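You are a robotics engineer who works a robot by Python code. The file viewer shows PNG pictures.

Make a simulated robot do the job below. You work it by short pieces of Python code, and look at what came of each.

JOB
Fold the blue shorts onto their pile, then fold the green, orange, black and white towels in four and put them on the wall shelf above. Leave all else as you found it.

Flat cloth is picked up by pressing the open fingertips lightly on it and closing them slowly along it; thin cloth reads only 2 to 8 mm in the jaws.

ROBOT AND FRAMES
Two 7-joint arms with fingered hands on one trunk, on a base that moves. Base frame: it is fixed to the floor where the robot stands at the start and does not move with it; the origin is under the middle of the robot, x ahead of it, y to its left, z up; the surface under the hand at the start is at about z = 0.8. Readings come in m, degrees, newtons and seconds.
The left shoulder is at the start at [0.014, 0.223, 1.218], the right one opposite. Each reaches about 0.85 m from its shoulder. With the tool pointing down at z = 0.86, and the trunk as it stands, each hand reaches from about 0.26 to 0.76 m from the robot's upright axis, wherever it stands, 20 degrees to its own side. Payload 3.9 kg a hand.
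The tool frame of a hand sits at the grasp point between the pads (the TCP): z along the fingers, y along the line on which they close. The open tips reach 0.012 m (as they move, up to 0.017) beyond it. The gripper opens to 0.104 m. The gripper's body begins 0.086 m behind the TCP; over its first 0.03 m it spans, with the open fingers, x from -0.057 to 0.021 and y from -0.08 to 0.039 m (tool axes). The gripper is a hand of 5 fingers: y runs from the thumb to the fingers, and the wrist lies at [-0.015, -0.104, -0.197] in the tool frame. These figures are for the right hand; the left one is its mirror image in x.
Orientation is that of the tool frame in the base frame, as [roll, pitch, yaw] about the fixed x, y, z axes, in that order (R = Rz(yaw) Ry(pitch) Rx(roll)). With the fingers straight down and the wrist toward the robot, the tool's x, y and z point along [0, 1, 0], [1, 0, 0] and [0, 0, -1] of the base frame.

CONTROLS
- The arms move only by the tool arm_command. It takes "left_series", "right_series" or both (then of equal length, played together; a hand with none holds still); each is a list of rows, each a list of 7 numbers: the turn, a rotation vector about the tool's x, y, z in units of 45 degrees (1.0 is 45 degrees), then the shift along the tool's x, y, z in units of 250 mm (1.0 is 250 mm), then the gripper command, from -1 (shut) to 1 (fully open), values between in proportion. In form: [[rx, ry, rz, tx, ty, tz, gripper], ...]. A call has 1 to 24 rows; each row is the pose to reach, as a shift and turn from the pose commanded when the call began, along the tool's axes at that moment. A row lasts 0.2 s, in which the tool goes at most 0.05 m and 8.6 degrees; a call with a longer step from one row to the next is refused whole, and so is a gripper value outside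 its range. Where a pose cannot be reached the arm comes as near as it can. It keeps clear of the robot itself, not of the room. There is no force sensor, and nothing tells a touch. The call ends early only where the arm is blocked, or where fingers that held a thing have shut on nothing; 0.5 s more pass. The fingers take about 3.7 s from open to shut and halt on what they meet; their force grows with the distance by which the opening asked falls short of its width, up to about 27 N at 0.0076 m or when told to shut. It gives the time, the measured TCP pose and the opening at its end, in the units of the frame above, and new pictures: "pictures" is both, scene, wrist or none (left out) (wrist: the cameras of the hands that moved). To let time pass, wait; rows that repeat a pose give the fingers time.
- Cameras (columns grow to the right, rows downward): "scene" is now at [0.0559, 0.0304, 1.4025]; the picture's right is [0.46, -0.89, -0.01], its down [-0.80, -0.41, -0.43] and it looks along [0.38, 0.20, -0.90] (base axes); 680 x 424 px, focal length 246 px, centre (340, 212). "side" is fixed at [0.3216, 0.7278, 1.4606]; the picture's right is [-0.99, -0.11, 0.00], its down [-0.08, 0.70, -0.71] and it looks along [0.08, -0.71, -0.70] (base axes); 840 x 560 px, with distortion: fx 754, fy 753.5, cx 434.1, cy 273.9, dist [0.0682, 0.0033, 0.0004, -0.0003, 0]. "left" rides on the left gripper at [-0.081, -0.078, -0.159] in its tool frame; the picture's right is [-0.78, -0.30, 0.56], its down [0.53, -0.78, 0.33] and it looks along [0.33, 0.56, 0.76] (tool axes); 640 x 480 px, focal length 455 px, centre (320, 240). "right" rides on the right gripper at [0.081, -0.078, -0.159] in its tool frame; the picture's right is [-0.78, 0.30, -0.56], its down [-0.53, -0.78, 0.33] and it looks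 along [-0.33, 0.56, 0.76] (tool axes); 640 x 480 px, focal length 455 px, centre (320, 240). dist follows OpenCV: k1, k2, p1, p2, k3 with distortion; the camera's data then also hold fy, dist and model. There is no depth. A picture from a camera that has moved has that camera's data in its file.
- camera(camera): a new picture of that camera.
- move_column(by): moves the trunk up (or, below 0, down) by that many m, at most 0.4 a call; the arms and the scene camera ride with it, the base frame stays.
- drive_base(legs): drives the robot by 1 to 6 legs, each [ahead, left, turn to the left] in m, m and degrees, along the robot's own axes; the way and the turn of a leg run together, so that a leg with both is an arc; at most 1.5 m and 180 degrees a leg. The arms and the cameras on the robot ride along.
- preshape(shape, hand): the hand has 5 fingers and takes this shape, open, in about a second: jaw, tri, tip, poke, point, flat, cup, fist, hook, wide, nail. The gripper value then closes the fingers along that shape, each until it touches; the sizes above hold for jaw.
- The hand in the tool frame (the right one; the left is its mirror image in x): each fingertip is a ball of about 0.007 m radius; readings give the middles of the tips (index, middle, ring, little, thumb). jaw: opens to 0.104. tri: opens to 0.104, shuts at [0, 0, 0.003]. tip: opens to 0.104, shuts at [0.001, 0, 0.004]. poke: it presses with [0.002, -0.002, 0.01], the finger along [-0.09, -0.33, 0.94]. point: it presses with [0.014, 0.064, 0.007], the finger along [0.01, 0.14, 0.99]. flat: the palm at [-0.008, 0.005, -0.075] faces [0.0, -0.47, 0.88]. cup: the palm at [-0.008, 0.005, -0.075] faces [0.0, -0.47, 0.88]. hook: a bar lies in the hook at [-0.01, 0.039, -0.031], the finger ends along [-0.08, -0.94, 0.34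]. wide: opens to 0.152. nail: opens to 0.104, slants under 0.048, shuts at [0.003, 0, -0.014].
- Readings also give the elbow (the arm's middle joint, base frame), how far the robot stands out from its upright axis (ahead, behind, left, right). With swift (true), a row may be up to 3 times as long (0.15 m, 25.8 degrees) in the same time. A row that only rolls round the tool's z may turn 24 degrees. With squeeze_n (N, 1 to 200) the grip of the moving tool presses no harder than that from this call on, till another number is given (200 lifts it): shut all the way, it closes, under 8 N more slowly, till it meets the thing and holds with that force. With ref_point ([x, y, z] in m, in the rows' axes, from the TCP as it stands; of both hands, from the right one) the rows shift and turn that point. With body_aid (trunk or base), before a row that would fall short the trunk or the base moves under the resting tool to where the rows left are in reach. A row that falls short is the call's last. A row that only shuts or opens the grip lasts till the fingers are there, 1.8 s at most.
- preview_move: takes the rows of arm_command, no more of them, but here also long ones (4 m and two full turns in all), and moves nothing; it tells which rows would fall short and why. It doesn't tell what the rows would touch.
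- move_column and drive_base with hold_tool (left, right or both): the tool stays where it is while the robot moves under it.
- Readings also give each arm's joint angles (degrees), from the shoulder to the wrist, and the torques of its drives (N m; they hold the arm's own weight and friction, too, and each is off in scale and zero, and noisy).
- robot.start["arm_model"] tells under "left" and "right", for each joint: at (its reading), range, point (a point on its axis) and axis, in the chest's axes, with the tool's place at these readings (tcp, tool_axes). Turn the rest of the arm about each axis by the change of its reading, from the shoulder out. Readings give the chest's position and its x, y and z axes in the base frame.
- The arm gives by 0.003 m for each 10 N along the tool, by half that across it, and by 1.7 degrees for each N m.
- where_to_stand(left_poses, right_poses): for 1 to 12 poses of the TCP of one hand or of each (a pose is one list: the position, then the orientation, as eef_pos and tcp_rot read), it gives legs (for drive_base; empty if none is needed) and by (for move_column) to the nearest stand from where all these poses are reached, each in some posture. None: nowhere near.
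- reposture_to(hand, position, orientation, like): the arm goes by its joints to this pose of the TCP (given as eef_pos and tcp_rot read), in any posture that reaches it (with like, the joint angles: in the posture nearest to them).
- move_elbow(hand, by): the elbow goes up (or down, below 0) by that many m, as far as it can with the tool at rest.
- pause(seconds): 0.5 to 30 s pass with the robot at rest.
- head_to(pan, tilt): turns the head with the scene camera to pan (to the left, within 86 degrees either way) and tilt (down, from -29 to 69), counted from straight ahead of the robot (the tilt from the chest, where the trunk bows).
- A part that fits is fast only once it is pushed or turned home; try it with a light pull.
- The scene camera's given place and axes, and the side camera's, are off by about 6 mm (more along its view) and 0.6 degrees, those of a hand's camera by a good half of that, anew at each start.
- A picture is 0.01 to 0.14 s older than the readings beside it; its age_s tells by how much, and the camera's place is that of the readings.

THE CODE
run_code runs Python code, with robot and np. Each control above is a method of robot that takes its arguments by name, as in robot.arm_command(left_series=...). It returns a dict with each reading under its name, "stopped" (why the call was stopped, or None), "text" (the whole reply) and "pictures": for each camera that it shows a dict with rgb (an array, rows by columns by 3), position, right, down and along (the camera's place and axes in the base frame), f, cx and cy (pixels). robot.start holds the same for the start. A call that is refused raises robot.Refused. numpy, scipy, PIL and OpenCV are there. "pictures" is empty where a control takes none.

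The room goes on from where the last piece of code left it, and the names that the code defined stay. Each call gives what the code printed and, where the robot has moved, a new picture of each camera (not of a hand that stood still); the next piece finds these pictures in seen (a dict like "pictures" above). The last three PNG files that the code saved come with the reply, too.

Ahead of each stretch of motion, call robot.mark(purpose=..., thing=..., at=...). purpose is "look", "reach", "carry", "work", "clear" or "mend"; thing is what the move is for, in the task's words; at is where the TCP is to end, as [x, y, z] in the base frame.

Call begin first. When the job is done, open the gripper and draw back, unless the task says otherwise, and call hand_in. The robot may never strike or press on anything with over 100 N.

Request:
begin()

```text
The code runs in /workdir/runs/start0.
time: 0.0
left_eef_pos: [0.5571, 0.1963, 0.9513]
left_tcp_rot: [180.0, 0.1, 90.0]
left_finger_gap: 0.1036
left_shape: jaw
left_fingertips: [[-0.007, 0.058, 0.0032], [0.011, 0.059, 0.0034], [0.0277, 0.0601, -0.0007], [0.0431, 0.0564, -0.0194], [-0.0003, -0.0592, 0.0025]]
left_joint angles: [37.2, 13.0, -14.8, 98.2, 12.5, -94.1, 16.3]
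left_joint torques: [20.6, 1.17, 2.62, 6.79, -0.32, 1.14, 0.05]
left_elbow: [0.22, 0.292, 0.972]
right_eef_pos: [0.4159, -0.1344, 0.9734]
right_tcp_rot: [-180.0, 0.1, 90.0]
right_finger_gap: 0.1037
right_shape: jaw
right_fingertips: [[0.0068, 0.058, 0.0028], [-0.0112, 0.0594, 0.0041], [-0.0286, 0.0591, -0.0005], [-0.0425, 0.0578, -0.0187], [0.0004, -0.0594, 0.0024]]
right_joint angles: [21.7, -3.0, -14.1, 128.9, -7.4, -113.7, 9.8]
right_joint torques: [9.31, -1.88, 0.5, 4.43, -0.13, 0.74, -0.01]
right_elbow: [0.149, -0.201, 0.92]
trunk travel left (down, up): [-0.333, 0.059]
robot x, y, heading: [-0.0051, 0.0016, -0.0]
stands out: [0.63, 0.35, 0.36, 0.28]
chest position: [-0.0248, 0.0006, 1.2183]
chest axes: [[0.9999, 0.0, -0.0149], [0.0, 1.0, -0.0005], [0.0149, 0.0005, 0.9999]]
head pan, tilt: [27.1, 63.5]
at 0 s; pictures: scene, right, left, side
```

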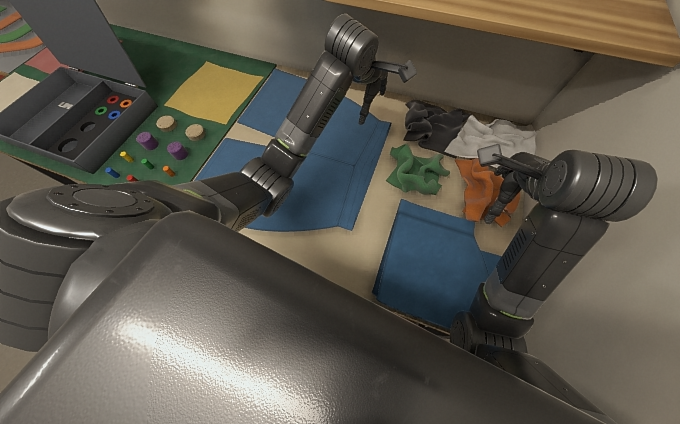

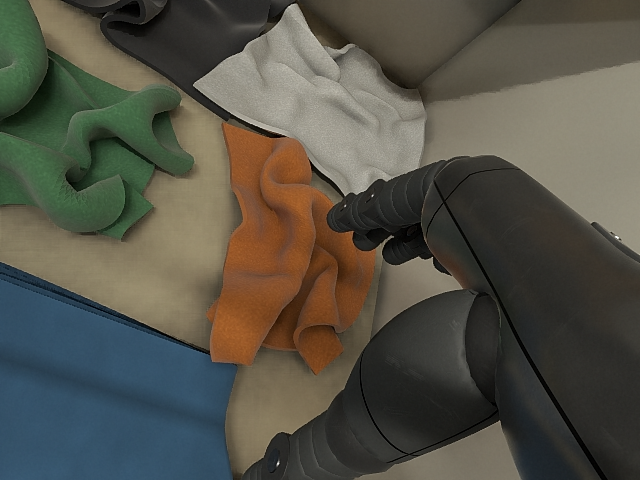

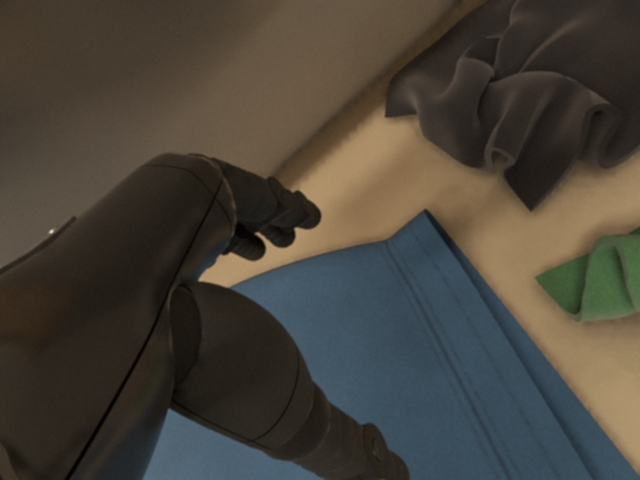

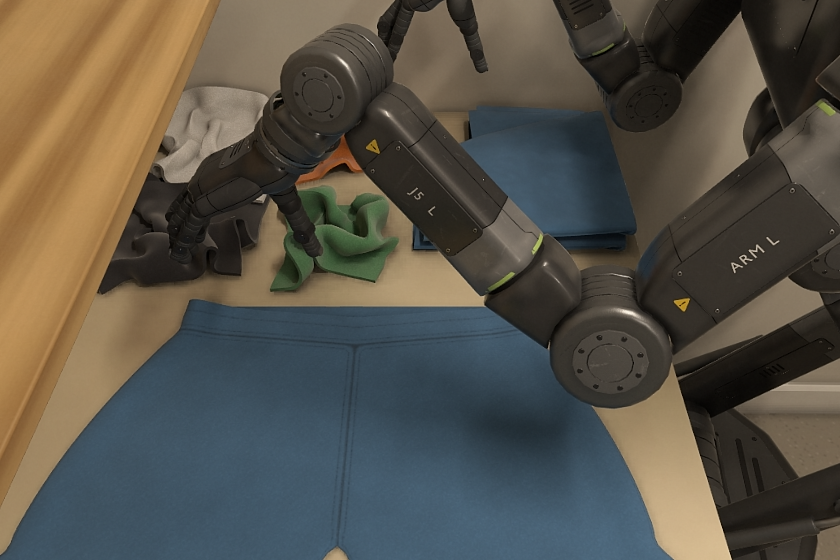

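```python
import numpy as np, cv2, json
from PIL import Image
s=robot.start
print(s.keys())
for k,v in s['pictures'].items():
    print(k,{a:(b if a!='rgb' else b.shape) for a,b in v.items()})
print(json.dumps(s['arm_model'],default=lambda x:np.asarray(x).tolist()))
print([m for m in dir(robot) if not m.startswith('_')])
im=s['pictures']['scene']['rgb']
Image.fromarray(im).resize((1700,1060),Image.LANCZOS).save('scene0.png')
```

```text
dict_keys(['stopped', 'text', 'time', 'left_eef_pos', 'left_tcp_rot', 'left_finger_gap', 'left_shape', 'left_fingertips', 'left_joint angles', 'left_joint torques', 'left_elbow', 'right_eef_pos', 'right_tcp_rot', 'right_finger_gap', 'right_shape', 'right_fingertips', 'right_joint angles', 'right_joint torques', 'right_elbow', 'trunk travel left (down, up)', 'robot x, y, heading', 'stands out', 'chest position', 'chest axes', 'head pan, tilt', 'pictures', 'arm_model'])
scene {'position': array([0.0559, 0.0304, 1.4025]), 'right': array([ 0.4551, -0.8904, -0.0063]), 'down': array([-0.8035, -0.4076, -0.434 ]), 'along': array([ 0.3838,  0.2026, -0.9009]), 'f': 246.4, 'cx': 340.0, 'cy': 212.0, 'age_s': 0.034, 'rgb': (424, 680, 3)}
right {'position': array([ 0.3376, -0.0535,  1.1317]), 'right': array([ 0.2957, -0.7752,  0.5583]), 'down': array([-0.7767, -0.5353, -0.3318]), 'along': array([ 0.5561, -0.3355, -0.7604]), 'f': 454.6, 'cx': 320.0, 'cy': 240.0, 'age_s': 0.022, 'rgb': (480, 640, 3)}
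left {'position': array([0.479 , 0.1162, 1.1107]), 'right': array([-0.2969, -0.7773, -0.5548]), 'down': array([-0.7766,  0.5345, -0.3332]), 'along': array([ 0.5556,  0.3319, -0.7623]), 'f': 454.6, 'cx': 320.0, 'cy': 240.0, 'age_s': 0.024, 'rgb': (480, 640, 3)}
side {'position': array([0.3216, 0.7278, 1.4606]), 'right': array([-0.9942, -0.1079,  0.    ]), 'down': array([-0.0759,  0.6988, -0.7113]), 'along': array([ 0.0768, -0.7072, -0.7029]), 'f': 754.0, 'cx': 434.1, 'cy': 273.9, 'fy': 753.5, 'dist': array([ 0.0682,  0.0033,  0.0004, -0.0003,  0.    ]), 'model': 'radial', 'age_s': 0.088, 'rgb': (560, 840, 3)}
{"left": {"at": [37.22, 13.0, -14.85, 98.19, 12.49, -94.11, 16.29], "range": [[-66.0, 170.0], [-23.0, 147.0], [-147.0, 147.0], [2.0, 144.0], [-164.0, 164.0], [-115.0, 115.0], [-172.0, 172.0]], "point": [[0.0388, 0.1529, 0.0007], [0.0388, 0.2225, 0.0007], [0.0968, 0.2446, -0.0755], [0.2482, 0.2913, -0.2424], [0.3311, 0.268, -0.1939], [0.4774, 0.2105, -0.0614], [0.5112, 0.2105, -0.1048]], "axis": [[0.0, -1.0, -0.0005], [0.7957, -0.0003, 0.6057], [-0.5902, -0.2254, 0.7752], [-0.0722, -0.9417, -0.3287], [-0.7117, 0.2795, -0.6444], [-0.2216, -0.9599, -0.1716], [-0.6139, 0.0007, 0.7894]], "slides": [false, false, false, false, false, false, false], "tcp": [0.5849, 0.1954, -0.257], "tool_axes": [[0.0002, 1.0, -0.0007], [0.9999, -0.0002, 0.0152], [0.0152, -0.0007, -0.9999]]}, "right": {"at": [21.73, -3.04, -14.09, 128.89, -7.35, -113.69, 9.77], "range": [[-66.0, 170.0], [-23.0, 147.0], [-147.0, 147.0], [2.0, 144.0], [-164.0, 164.0], [-115.0, 115.0], [-172.0, 172.0]], "point": [[0.0388, -0.1541, 0.0005], [0.0388, -0.2236, 0.0005], [0.0752, -0.2184, -0.0906], [0.1781, -0.2013, -0.2958], [0.2401, -0.1824, -0.2212], [0.3357, -0.1504, -0.042], [0.3695, -0.1504, -0.0854]], "axis":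 [[0.0, -1.0, -0.0005], [-0.9286, 0.0002, -0.3711], [0.3705, 0.0534, -0.9273], [0.2451, -0.9686, 0.0422], [0.4647, 0.1555, 0.8717], [0.1342, -0.9855, 0.1043], [0.6149, 0.0003, -0.7886]], "slides": [false, false, false, false, false, false, false], "tcp": [0.4433, -0.1353, -0.2375], "tool_axes": [[-0.0004, 1.0, 0.0001], [0.9999, 0.0004, 0.0164], [0.0164, 0.0001, -0.9999]]}}
['Refused', 'start']
at 0 s; pictures: scene0.png
```

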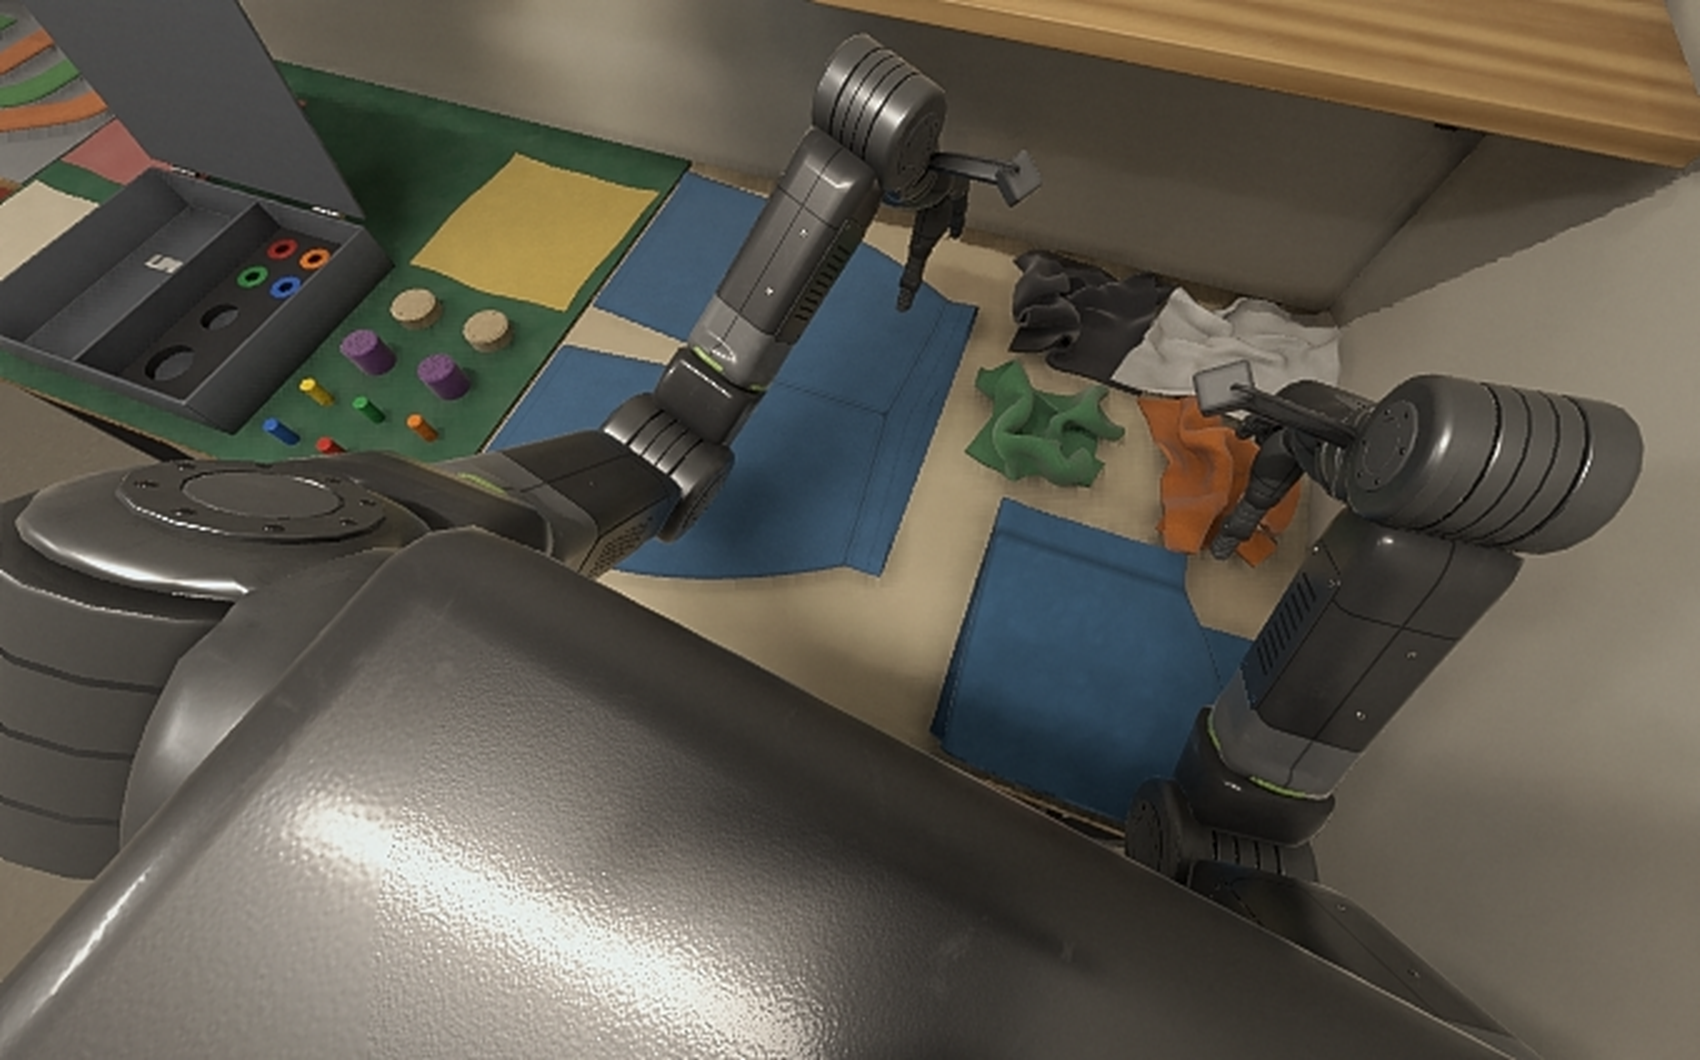

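```python
from scipy.spatial.transform import Rotation as Rot
def camR(c): return np.stack([c['right'],c['down'],c['along']],1)
def K(c): return np.array([[c['f'],0,c['cx']],[0,c.get('fy',c['f']),c['cy']],[0,0,1.]])
def ray(c,u,v):
    if 'dist' in c and c['dist'] is not None:
        p=cv2.undistortPoints(np.array([[[u,v]]],float),K(c),np.array(c['dist']))[0,0]
    else: p=np.array([(u-c['cx'])/c['f'],(v-c['cy'])/c['f']])
    d=camR(c)@np.array([p[0],p[1],1]); return d/np.linalg.norm(d)
def bp(c,u,v,z=0.8):
    d=ray(c,u,v); o=np.array(c['position']); return o+d*(z-o[2])/d[2]
def proj(c,P):
    P=np.asarray(P,float); sh=P.shape[:-1]
    q=(P.reshape(-1,3)-c['position'])@camR(c)
    x=q[:,0]/q[:,2]; y=q[:,1]/q[:,2]
    if 'dist' in c and c['dist'] is not None:
        k1,k2,p1,p2,k3=c['dist']; r2=x*x+y*y; f=1+k1*r2+k2*r2**2+k3*r2**3
        x,y=x*f+2*p1*x*y+p2*(r2+2*x*x), y*f+p1*(r2+2*y*y)+2*p2*x*y
    uv=np.stack([x*c['f']+c['cx'],y*c.get('fy',c['f'])+c['cy']],1)
    uv[q[:,2]<=0.01]=-1e4
    return uv.reshape(sh+(2,))
def tri(*obs):
    A=np.zeros((3,3));b=np.zeros(3);L=[]
    for c,u,v in obs:
        d=ray(c,u,v);M=np.eye(3)-np.outer(d,d);A+=M;b+=M@c['position'];L.append((M,c['position']))
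    p=np.linalg.solve(A,b)
    return p.round(4),[round(float(np.linalg.norm(M@(p-o))),4) for M,o in L]
def ortho(c,z=0.8,xr=(0.1,0.8),yr=(-0.35,0.75),ppm=1200,name=None,grid=0.05,gain=1.0,pts=None):
    H=int((xr[1]-xr[0])*ppm);W=int((yr[1]-yr[0])*ppm)
    X=xr[1]-np.arange(H)/ppm;Y=yr[1]-np.arange(W)/ppm
    P=np.stack([np.repeat(X[:,None],W,1),np.repeat(Y[None],H,0),np.full((H,W),z)],-1)
    uv=proj(c,P).astype(np.float32)
    im=cv2.remap(c['rgb'],uv[...,0],uv[...,1],cv2.INTER_CUBIC)
    if gain!=1.0: im=(255*(im/255.)**(1/gain)).astype(np.uint8)
    im=np.ascontiguousarray(im)
    if grid:
        ov=im.copy()
        for x in np.arange(np.ceil(xr[0]/grid)*grid,xr[1]+1e-6,grid):
            r=int(round((xr[1]-x)*ppm));cv2.line(ov,(0,r),(W,r),(255,255,255),1)
        for y in np.arange(np.ceil(yr[0]/grid)*grid,yr[1]+1e-6,grid):
            q=int(round((yr[1]-y)*ppm));cv2.line(ov,(q,0),(q,H),(255,255,255),1)
        im=cv2.addWeighted(im,0.8,ov,0.2,0)
        for x in np.arange(np.ceil(xr[0]/grid)*grid,xr[1]+1e-6,grid):
            r=int(round((xr[1]-x)*ppm));cv2.putText(im,'%.2f'%x,(2,r-2),0,0.42,(255,255,0),1,cv2.LINE_AA)
        for y in np.arange(np.ceil(yr[0]/grid)*grid,yr[1]+1e-6,grid):
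            q=int(round((yr[1]-y)*ppm));cv2.putText(im,'%.2f'%y,(q+2,12),0,0.42,(255,255,0),1,cv2.LINE_AA)
    if pts is not None:
        for p in pts: cv2.circle(im,(int((yr[1]-p[1])*ppm),int((xr[1]-p[0])*ppm)),4,(255,0,255),1,cv2.LINE_AA)
    if name: Image.fromarray(im).save(name)
    return im
def crop(c,box,k=3,name='crop.png',gain=1.0,pts=None,step=20):
    im=c['rgb'] if isinstance(c,dict) else c
    x0,y0,x1,y1=box
    o=cv2.resize(im[y0:y1,x0:x1],None,fx=k,fy=k,interpolation=cv2.INTER_CUBIC)
    if gain!=1.0: o=(255*(o/255.)**(1/gain)).astype(np.uint8)
    o=np.ascontiguousarray(o)
    for x in range((x0//step+1)*step,x1,step):
        q=int((x-x0+0.5)*k);cv2.line(o,(q,0),(q,6),(255,255,0),1);cv2.putText(o,str(x),(q-12,18),0,0.38,(255,255,0),1,cv2.LINE_AA)
    for y in range((y0//step+1)*step,y1,step):
        q=int((y-y0+0.5)*k);cv2.line(o,(0,q),(6,q),(255,255,0),1);cv2.putText(o,str(y),(8,q+4),0,0.38,(255,255,0),1,cv2.LINE_AA)
    if pts is not None:
        for p in pts:
            u,v=proj(c,p);cv2.circle(o,(int((u-x0+0.5)*k),int((v-y0+0.5)*k)),4,(255,0,255),1,cv2.LINE_AA)
    if name: Image.fromarray(o).save(name)
    return o
P0=s['pictures']
ortho(P0['scene'],name='o1.png');ortho(P0['side'],name='o2.png')
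# triangulate a few features
print('waist far corner',tri((P0['scene'],391,122.5),(P0['side'],192,299),(P0['left'],426,209)))
print('green corner',tri((P0['side'],271,291),(P0['left'],536,277)))
print('black corner',tri((P0['side'],100,292),(P0['left'],386,116)))
print('pile corner',tri((P0['scene'],401,199),(P0['side'],413,238)))
```

```text
waist far corner (array([0.662 , 0.1574, 0.8195]), [0.0043, 0.0044, 0.0034])
green corner (array([0.5836, 0.1181, 0.804 ]), [0.0022, 0.0022])
black corner (array([0.7801, 0.1454, 0.805 ]), [0.0048, 0.0048])
pile corner (array([0.4187, 0.0306, 0.8227]), [0.0069, 0.0069])
at 0 s; pictures: o1.png, o2.png
```

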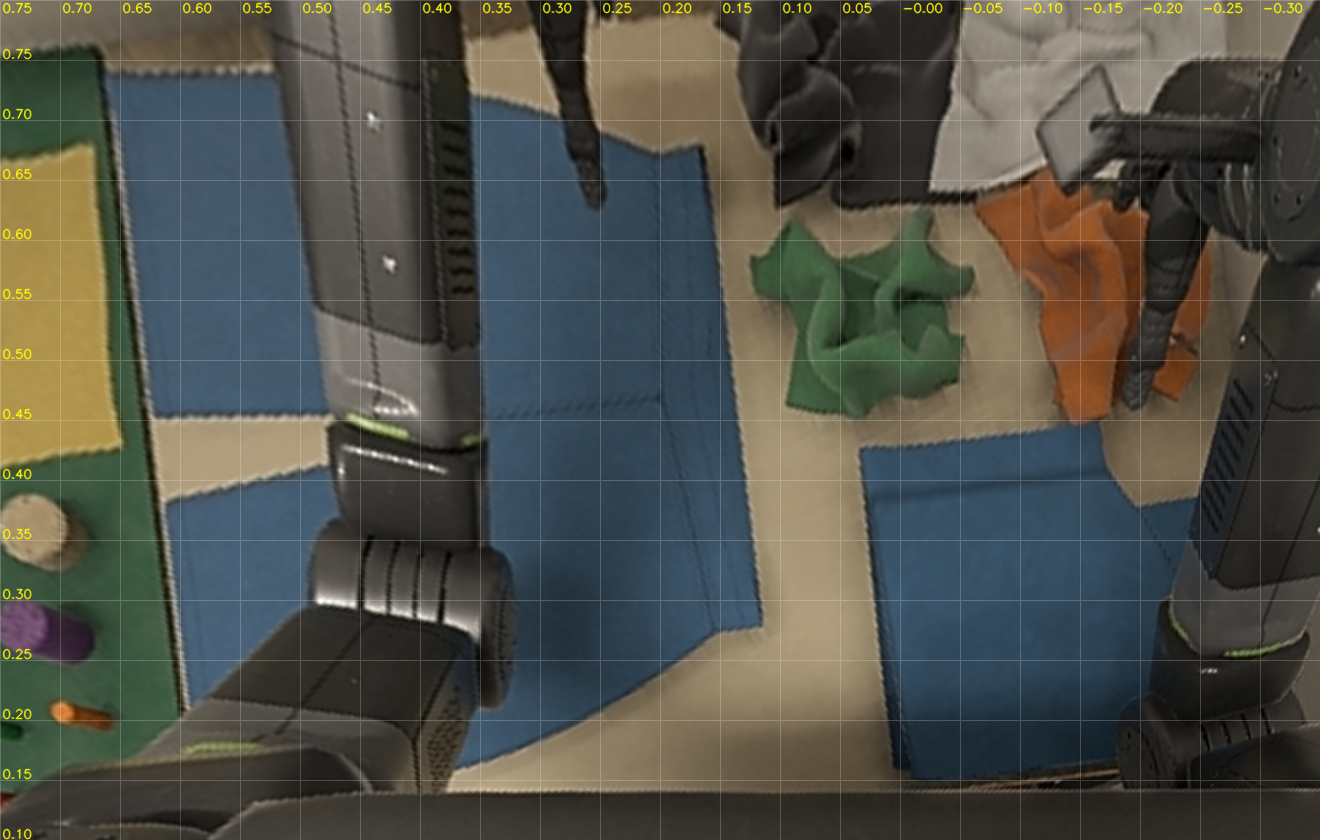

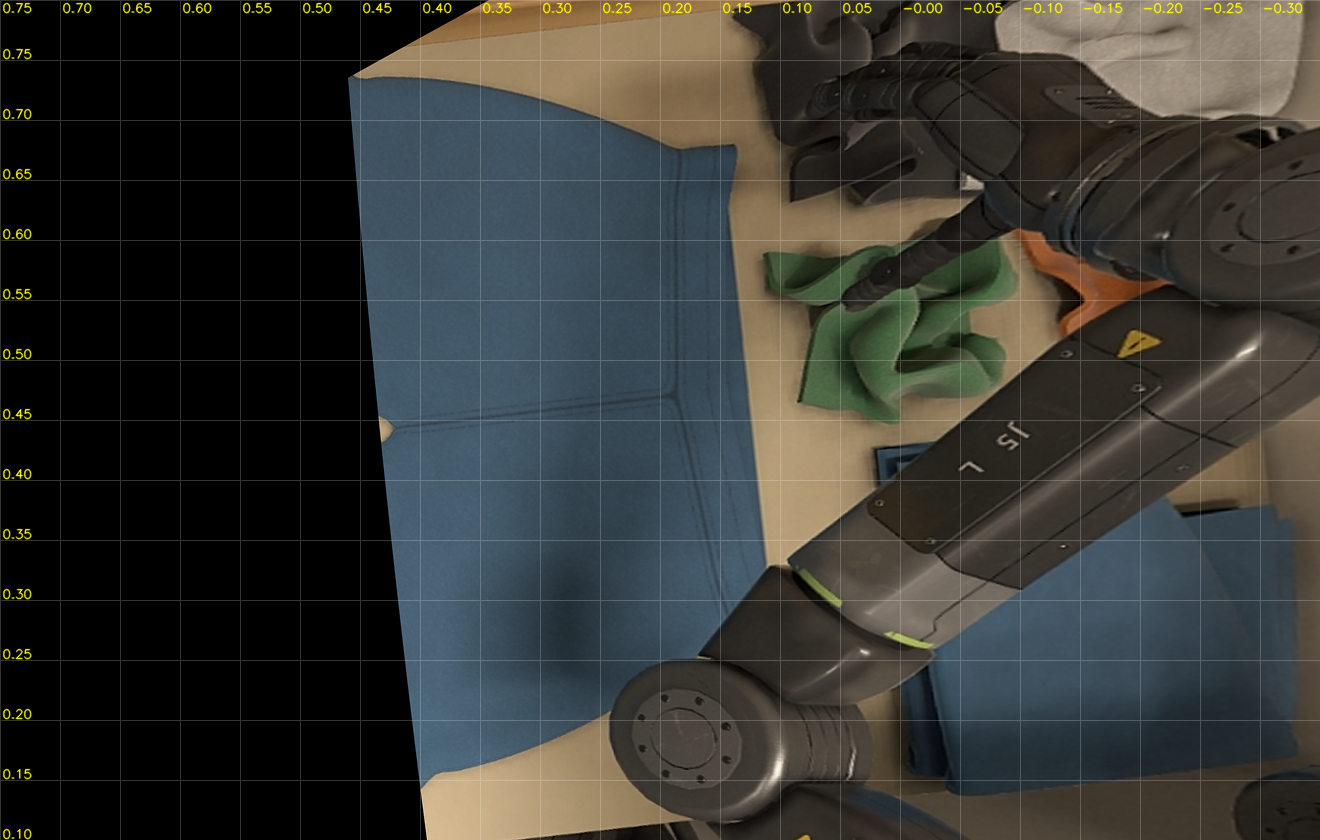

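```python
robot.mark(purpose="look",thing="wall shelf",at=[0.5571,0.1963,0.9513])
r=robot.head_to(pan=10,tilt=28)
print(r['text'])
S1=r['pictures']['scene']
crop(S1,(0,0,680,424),2.4,'s1.png',step=40)
```

```text
time: 1.4
left_eef_pos: [0.5571, 0.1963, 0.9511]
left_tcp_rot: [-179.9, 0.1, 90.0]
left_finger_gap: 0.1036
left_shape: jaw
left_fingertips: [[-0.007, 0.058, 0.0032], [0.011, 0.059, 0.0034], [0.0277, 0.0601, -0.0007], [0.0431, 0.0564, -0.0194], [-0.0003, -0.0592, 0.0025]]
left_joint angles: [37.2, 13.0, -14.8, 98.1, 12.5, -94.1, 16.3]
left_joint torques: [20.63, 1.13, 2.74, 6.79, -0.31, 1.12, 0.06]
left_elbow: [0.22, 0.292, 0.972]
right_eef_pos: [0.4159, -0.1343, 0.9734]
right_tcp_rot: [-180.0, 0.1, 90.0]
right_finger_gap: 0.1037
right_shape: jaw
right_fingertips: [[0.0068, 0.058, 0.0028], [-0.0112, 0.0594, 0.0041], [-0.0286, 0.0591, -0.0005], [-0.0425, 0.0578, -0.0187], [0.0004, -0.0594, 0.0024]]
right_joint angles: [21.8, -3.0, -14.1, 128.8, -7.4, -113.8, 9.8]
right_joint torques: [9.2, -1.45, 0.52, 4.62, -0.19, 0.77, -0.04]
right_elbow: [0.149, -0.201, 0.92]
trunk travel left (down, up): [-0.333, 0.059]
robot x, y, heading: [-0.0051, 0.0016, -0.0]
stands out: [0.63, 0.35, 0.36, 0.28]
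chest position: [-0.0248, 0.0006, 1.2183]
chest axes: [[0.9999, 0.0, -0.0149], [0.0, 1.0, -0.0005], [0.0149, 0.0005, 0.9999]]
head pan, tilt: [9.9, 28.1]
at 1 s; pictures: scene, side, s1.png
```

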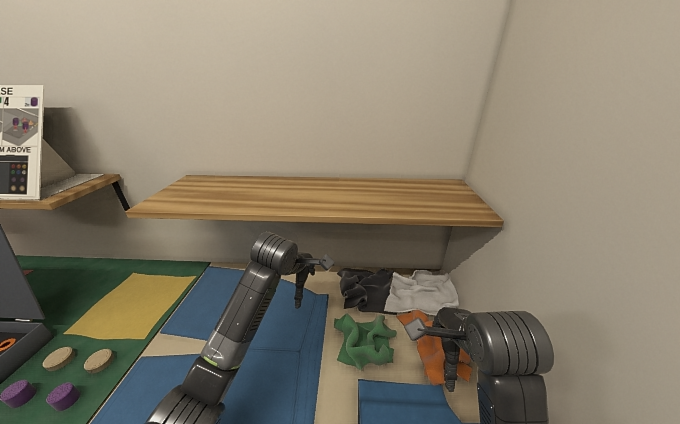

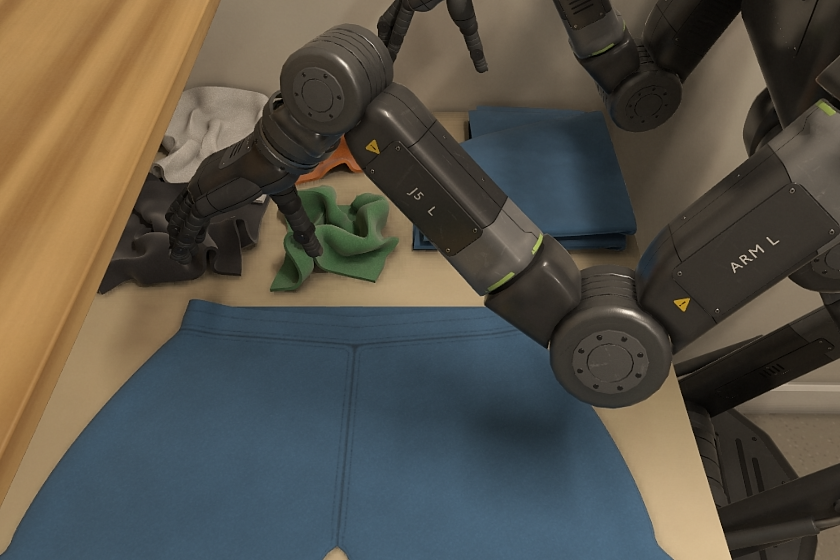

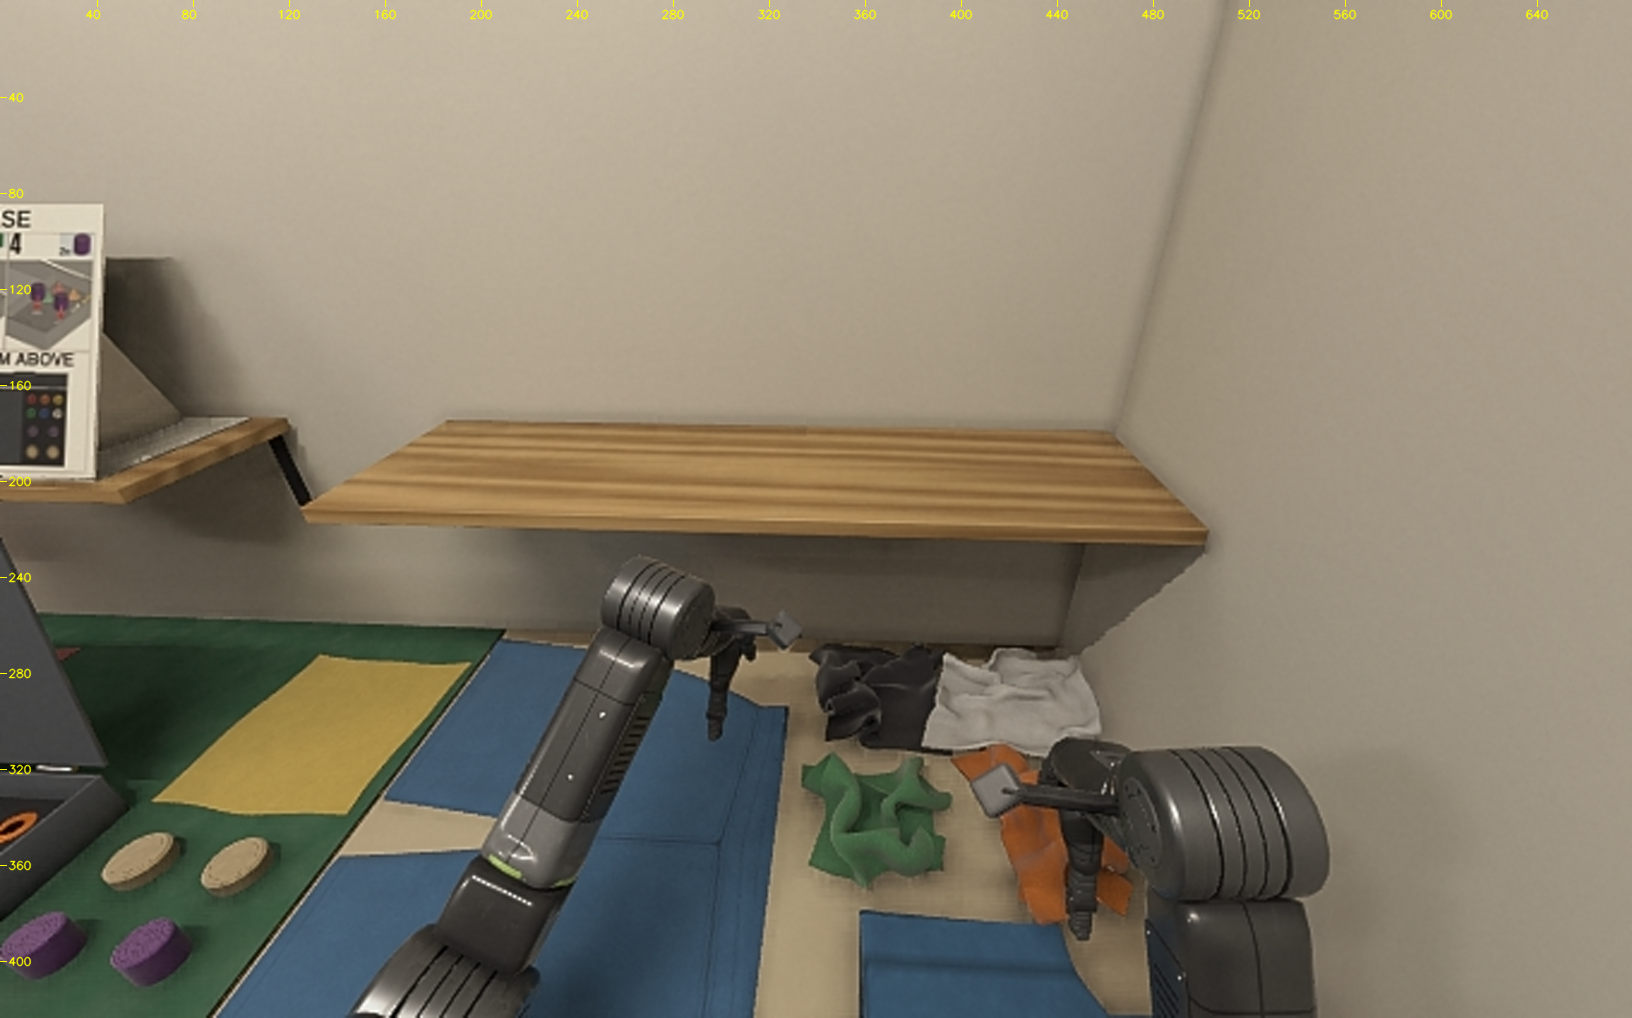

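```python
print({a:b for a,b in S1.items() if a!='rgb'})
def planeN(c,a,b):
    n=np.cross(ray(c,*a),ray(c,*b));return n/np.linalg.norm(n)
def line_from(c1,a1,b1,c2,a2,b2):
    n1=planeN(c1,a1,b1);n2=planeN(c2,a2,b2)
    out=[]
    for y in (-0.2,0.2,0.5):
        A=np.array([n1,n2,[0,1,0]]);b=np.array([n1@c1['position'],n2@c2['position'],y])
        out.append(np.linalg.solve(A,b).round(4))
    return out
crop(P0['side'],(0,0,280,560),2,'c1.png',step=40)
for z in (1.1,1.12,1.14,1.16,1.18):
    print(z,[bp(S1,*p,z).round(3)[:2] for p in [(126.5,211),(503,220),(464,179),(186,175)]], bp(P0['side'],208,0,z).round(3),bp(P0['side'],0,455,z).round(3))
print('table back',[bp(S1,*p,0.8).round(3) for p in [(210,262),(441,269),(300,265)]])
print('table right',[bp(S1,*p,0.8).round(3) for p in [(475,385),(478,420)]],[bp(P0['side'],*p,0.8).round(3) for p in [(420,112),(465,111)]],[bp(P0['right'],*p,0.8).round(3) for p in [(378,290),(372,335)]])
print('table front',[bp(P0['side'],*p,0.8).round(3) for p in [(639,262),(680,400),(729,559)]])
```

```text
{'position': array([0.0936, 0.0173, 1.4536]), 'right': array([ 0.1722, -0.9851, -0.0021]), 'down': array([-0.4764, -0.0814, -0.8754]), 'along': array([ 0.8622,  0.1518, -0.4833]), 'f': 246.4, 'cx': 340.0, 'cy': 212.0, 'age_s': 0.048}
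1.1 [array([0.623, 0.761]), array([ 0.756, -0.329]), array([ 1.069, -0.303]), array([0.927, 0.804])] [ 0.642 -0.017  1.1  ] [0.577 0.527 1.1  ]
1.12 [array([0.593, 0.719]), array([ 0.718, -0.309]), array([ 1.014, -0.285]), array([0.88 , 0.759])] [0.624 0.024 1.12 ] [0.563 0.539 1.12 ]
1.14 [array([0.563, 0.677]), array([ 0.681, -0.29 ]), array([ 0.959, -0.267]), array([0.833, 0.715])] [0.606 0.065 1.14 ] [0.549 0.55  1.14 ]
1.16 [array([0.533, 0.635]), array([ 0.643, -0.27 ]), array([ 0.903, -0.249]), array([0.786, 0.67 ])] [0.588 0.107 1.16 ] [0.535 0.561 1.16 ]
1.18 [array([0.503, 0.593]), array([ 0.606, -0.251]), array([ 0.848, -0.231]), array([0.738, 0.626])] [0.571 0.148 1.18 ] [0.521 0.572 1.18 ]
table back [array([0.762, 0.666, 0.8  ]), array([ 0.877, -0.24 ,  0.8  ]), array([0.806, 0.304, 0.8  ])]
table right [array([ 0.464, -0.247,  0.8  ]), array([ 0.391, -0.233,  0.8  ])] [array([ 0.455, -0.298,  0.8  ]), array([ 0.385, -0.309,  0.8  ])] [array([ 0.57 , -0.279,  0.8  ]), array([ 0.523, -0.286,  0.8  ])]
table front [array([0.139, 0.014, 0.8  ]), array([0.115, 0.224, 0.8  ]), array([0.094, 0.393, 0.8  ])]
at 1 s; pictures: c1.png
```

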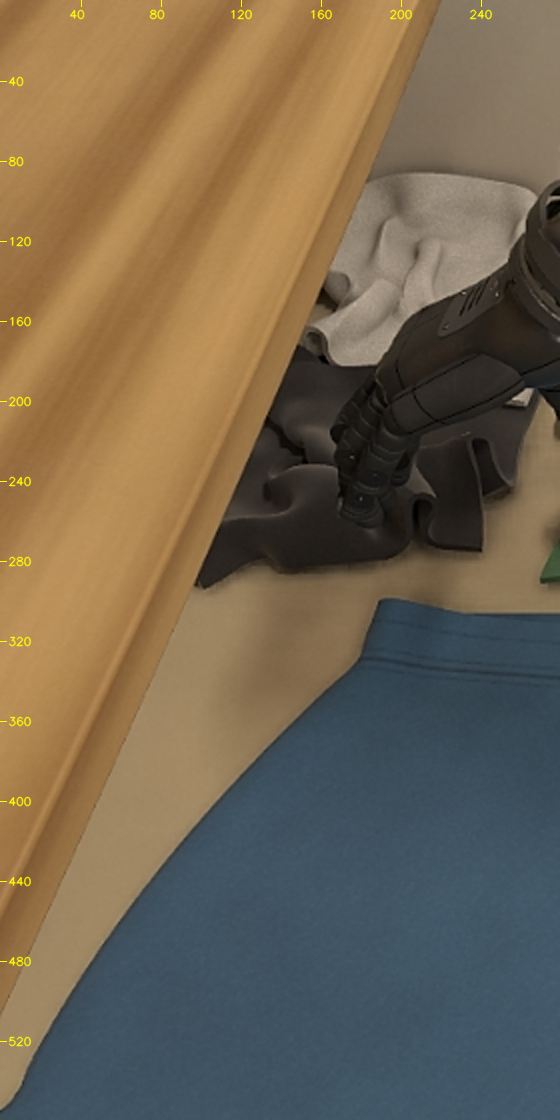

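```python
PHI=np.radians(6.7)
RT=Rot.from_euler('z',PHI).as_matrix()
def B(p): return RT@np.asarray(p,float)      # table -> base
def T(p): return RT.T@np.asarray(p,float)    # base -> table
def tc(c):
    d=dict(c)
    for k in ('position','right','down','along'): d[k]=RT.T@np.asarray(c[k],float)
    return d
np.set_printoptions(precision=4,suppress=True,linewidth=160)
ortho(tc(P0['scene']),xr=(0.1,0.9),yr=(-0.4,0.65),name='o1.png')
ortho(tc(S1),xr=(0.1,0.9),yr=(-0.4,0.65),name='o2.png')
crop(P0['side'],(390,90,660,270),5,'c1.png',gain=1.5)
AM=s['arm_model']
def fk(side,q,chest=None):
    m=AM[side];R=np.eye(3);t=np.zeros(3);pts=[]
    for i in range(7):
        p=np.array(m['point'][i]);a=np.array(m['axis'][i]);a=a/np.linalg.norm(a)
        pts.append(R@p+t)
        Ri=Rot.from_rotvec(a*np.radians(q[i]-m['at'][i])).as_matrix()
        t=R@(p-Ri@p)+t;R=R@Ri
    P=R@np.array(m['tcp'])+t;Rt=R@np.array(m['tool_axes']).T;pts=np.array(pts)
    if chest is not None:
        c,A=chest;P=A@P+c;Rt=A@Rt;pts=pts@A.T+c
    return P,Rt,pts
ch=(np.array(r['chest position']),np.array(r['chest axes']).T)
for sd in('left','right'):
    P,Rt,pts=fk(sd,r[sd+'_joint angles'],ch);print(P,r[sd+'_eef_pos'],pts[3],pts[5])
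R0=np.array([[0,1,0],[1,0,0],[0,0,-1.]]).T
def ori(yaw=0,pitch=0,roll=0):
    # table-frame tool orientation: yaw about z, pitch = fingers forward, roll about tool y
    return Rot.from_euler('z',yaw,degrees=True).as_matrix()@Rot.from_euler('y',-pitch,degrees=True).as_matrix()@R0@Rot.from_euler('y',roll,degrees=True).as_matrix()
def pose6(p,R): return list(map(float,B(p)))+list(map(float,Rot.from_matrix(RT@R).as_euler('xyz',degrees=True)))
print(ori(0,30),ori(0,0,20))
print(robot.where_to_stand(left_poses=[pose6([0.78,0.53,0.805],ori())],right_poses=[pose6([0.67,0.13,0.805],ori())]))
print(robot.where_to_stand(left_poses=[pose6([0.20,0.53,0.805],ori()),pose6([0.78,0.53,0.83],ori(0,45))],right_poses=[pose6([0.30,0.13,0.805],ori()),pose6([0.67,0.13,0.83],ori(0,45))]))
```

```text
[0.5562 0.1962 0.952 ] [0.5571, 0.1963, 0.9511] [0.2197 0.2918 0.972 ] [0.4519 0.2114 1.1493]
[ 0.415  -0.1352  0.9741] [0.4159, -0.1343, 0.9734] [ 0.1492 -0.2011  0.9201] [ 0.3107 -0.1498  1.1714]
[[ 0.     0.866  0.5  ]
 [ 1.     0.     0.   ]
 [ 0.     0.5   -0.866]] [[ 0.      1.      0.    ]
 [ 0.9397  0.      0.342 ]
 [ 0.342   0.     -0.9397]]
{'stopped': None, 'text': 'legs: [[0.15, 0.15, 0.0]]\nby: 0.0', 'legs': [[0.15, 0.15, 0.0]], 'by': 0.0, 'pictures': {}}
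{'stopped': None, 'text': 'legs: [[0.0, 0.075, 0.0]]\nby: -0.2', 'legs': [[0.0, 0.075, 0.0]], 'by': -0.2, 'pictures': {}}
at 1 s; pictures: scene, side, o1.png, o2.png, c1.png
```

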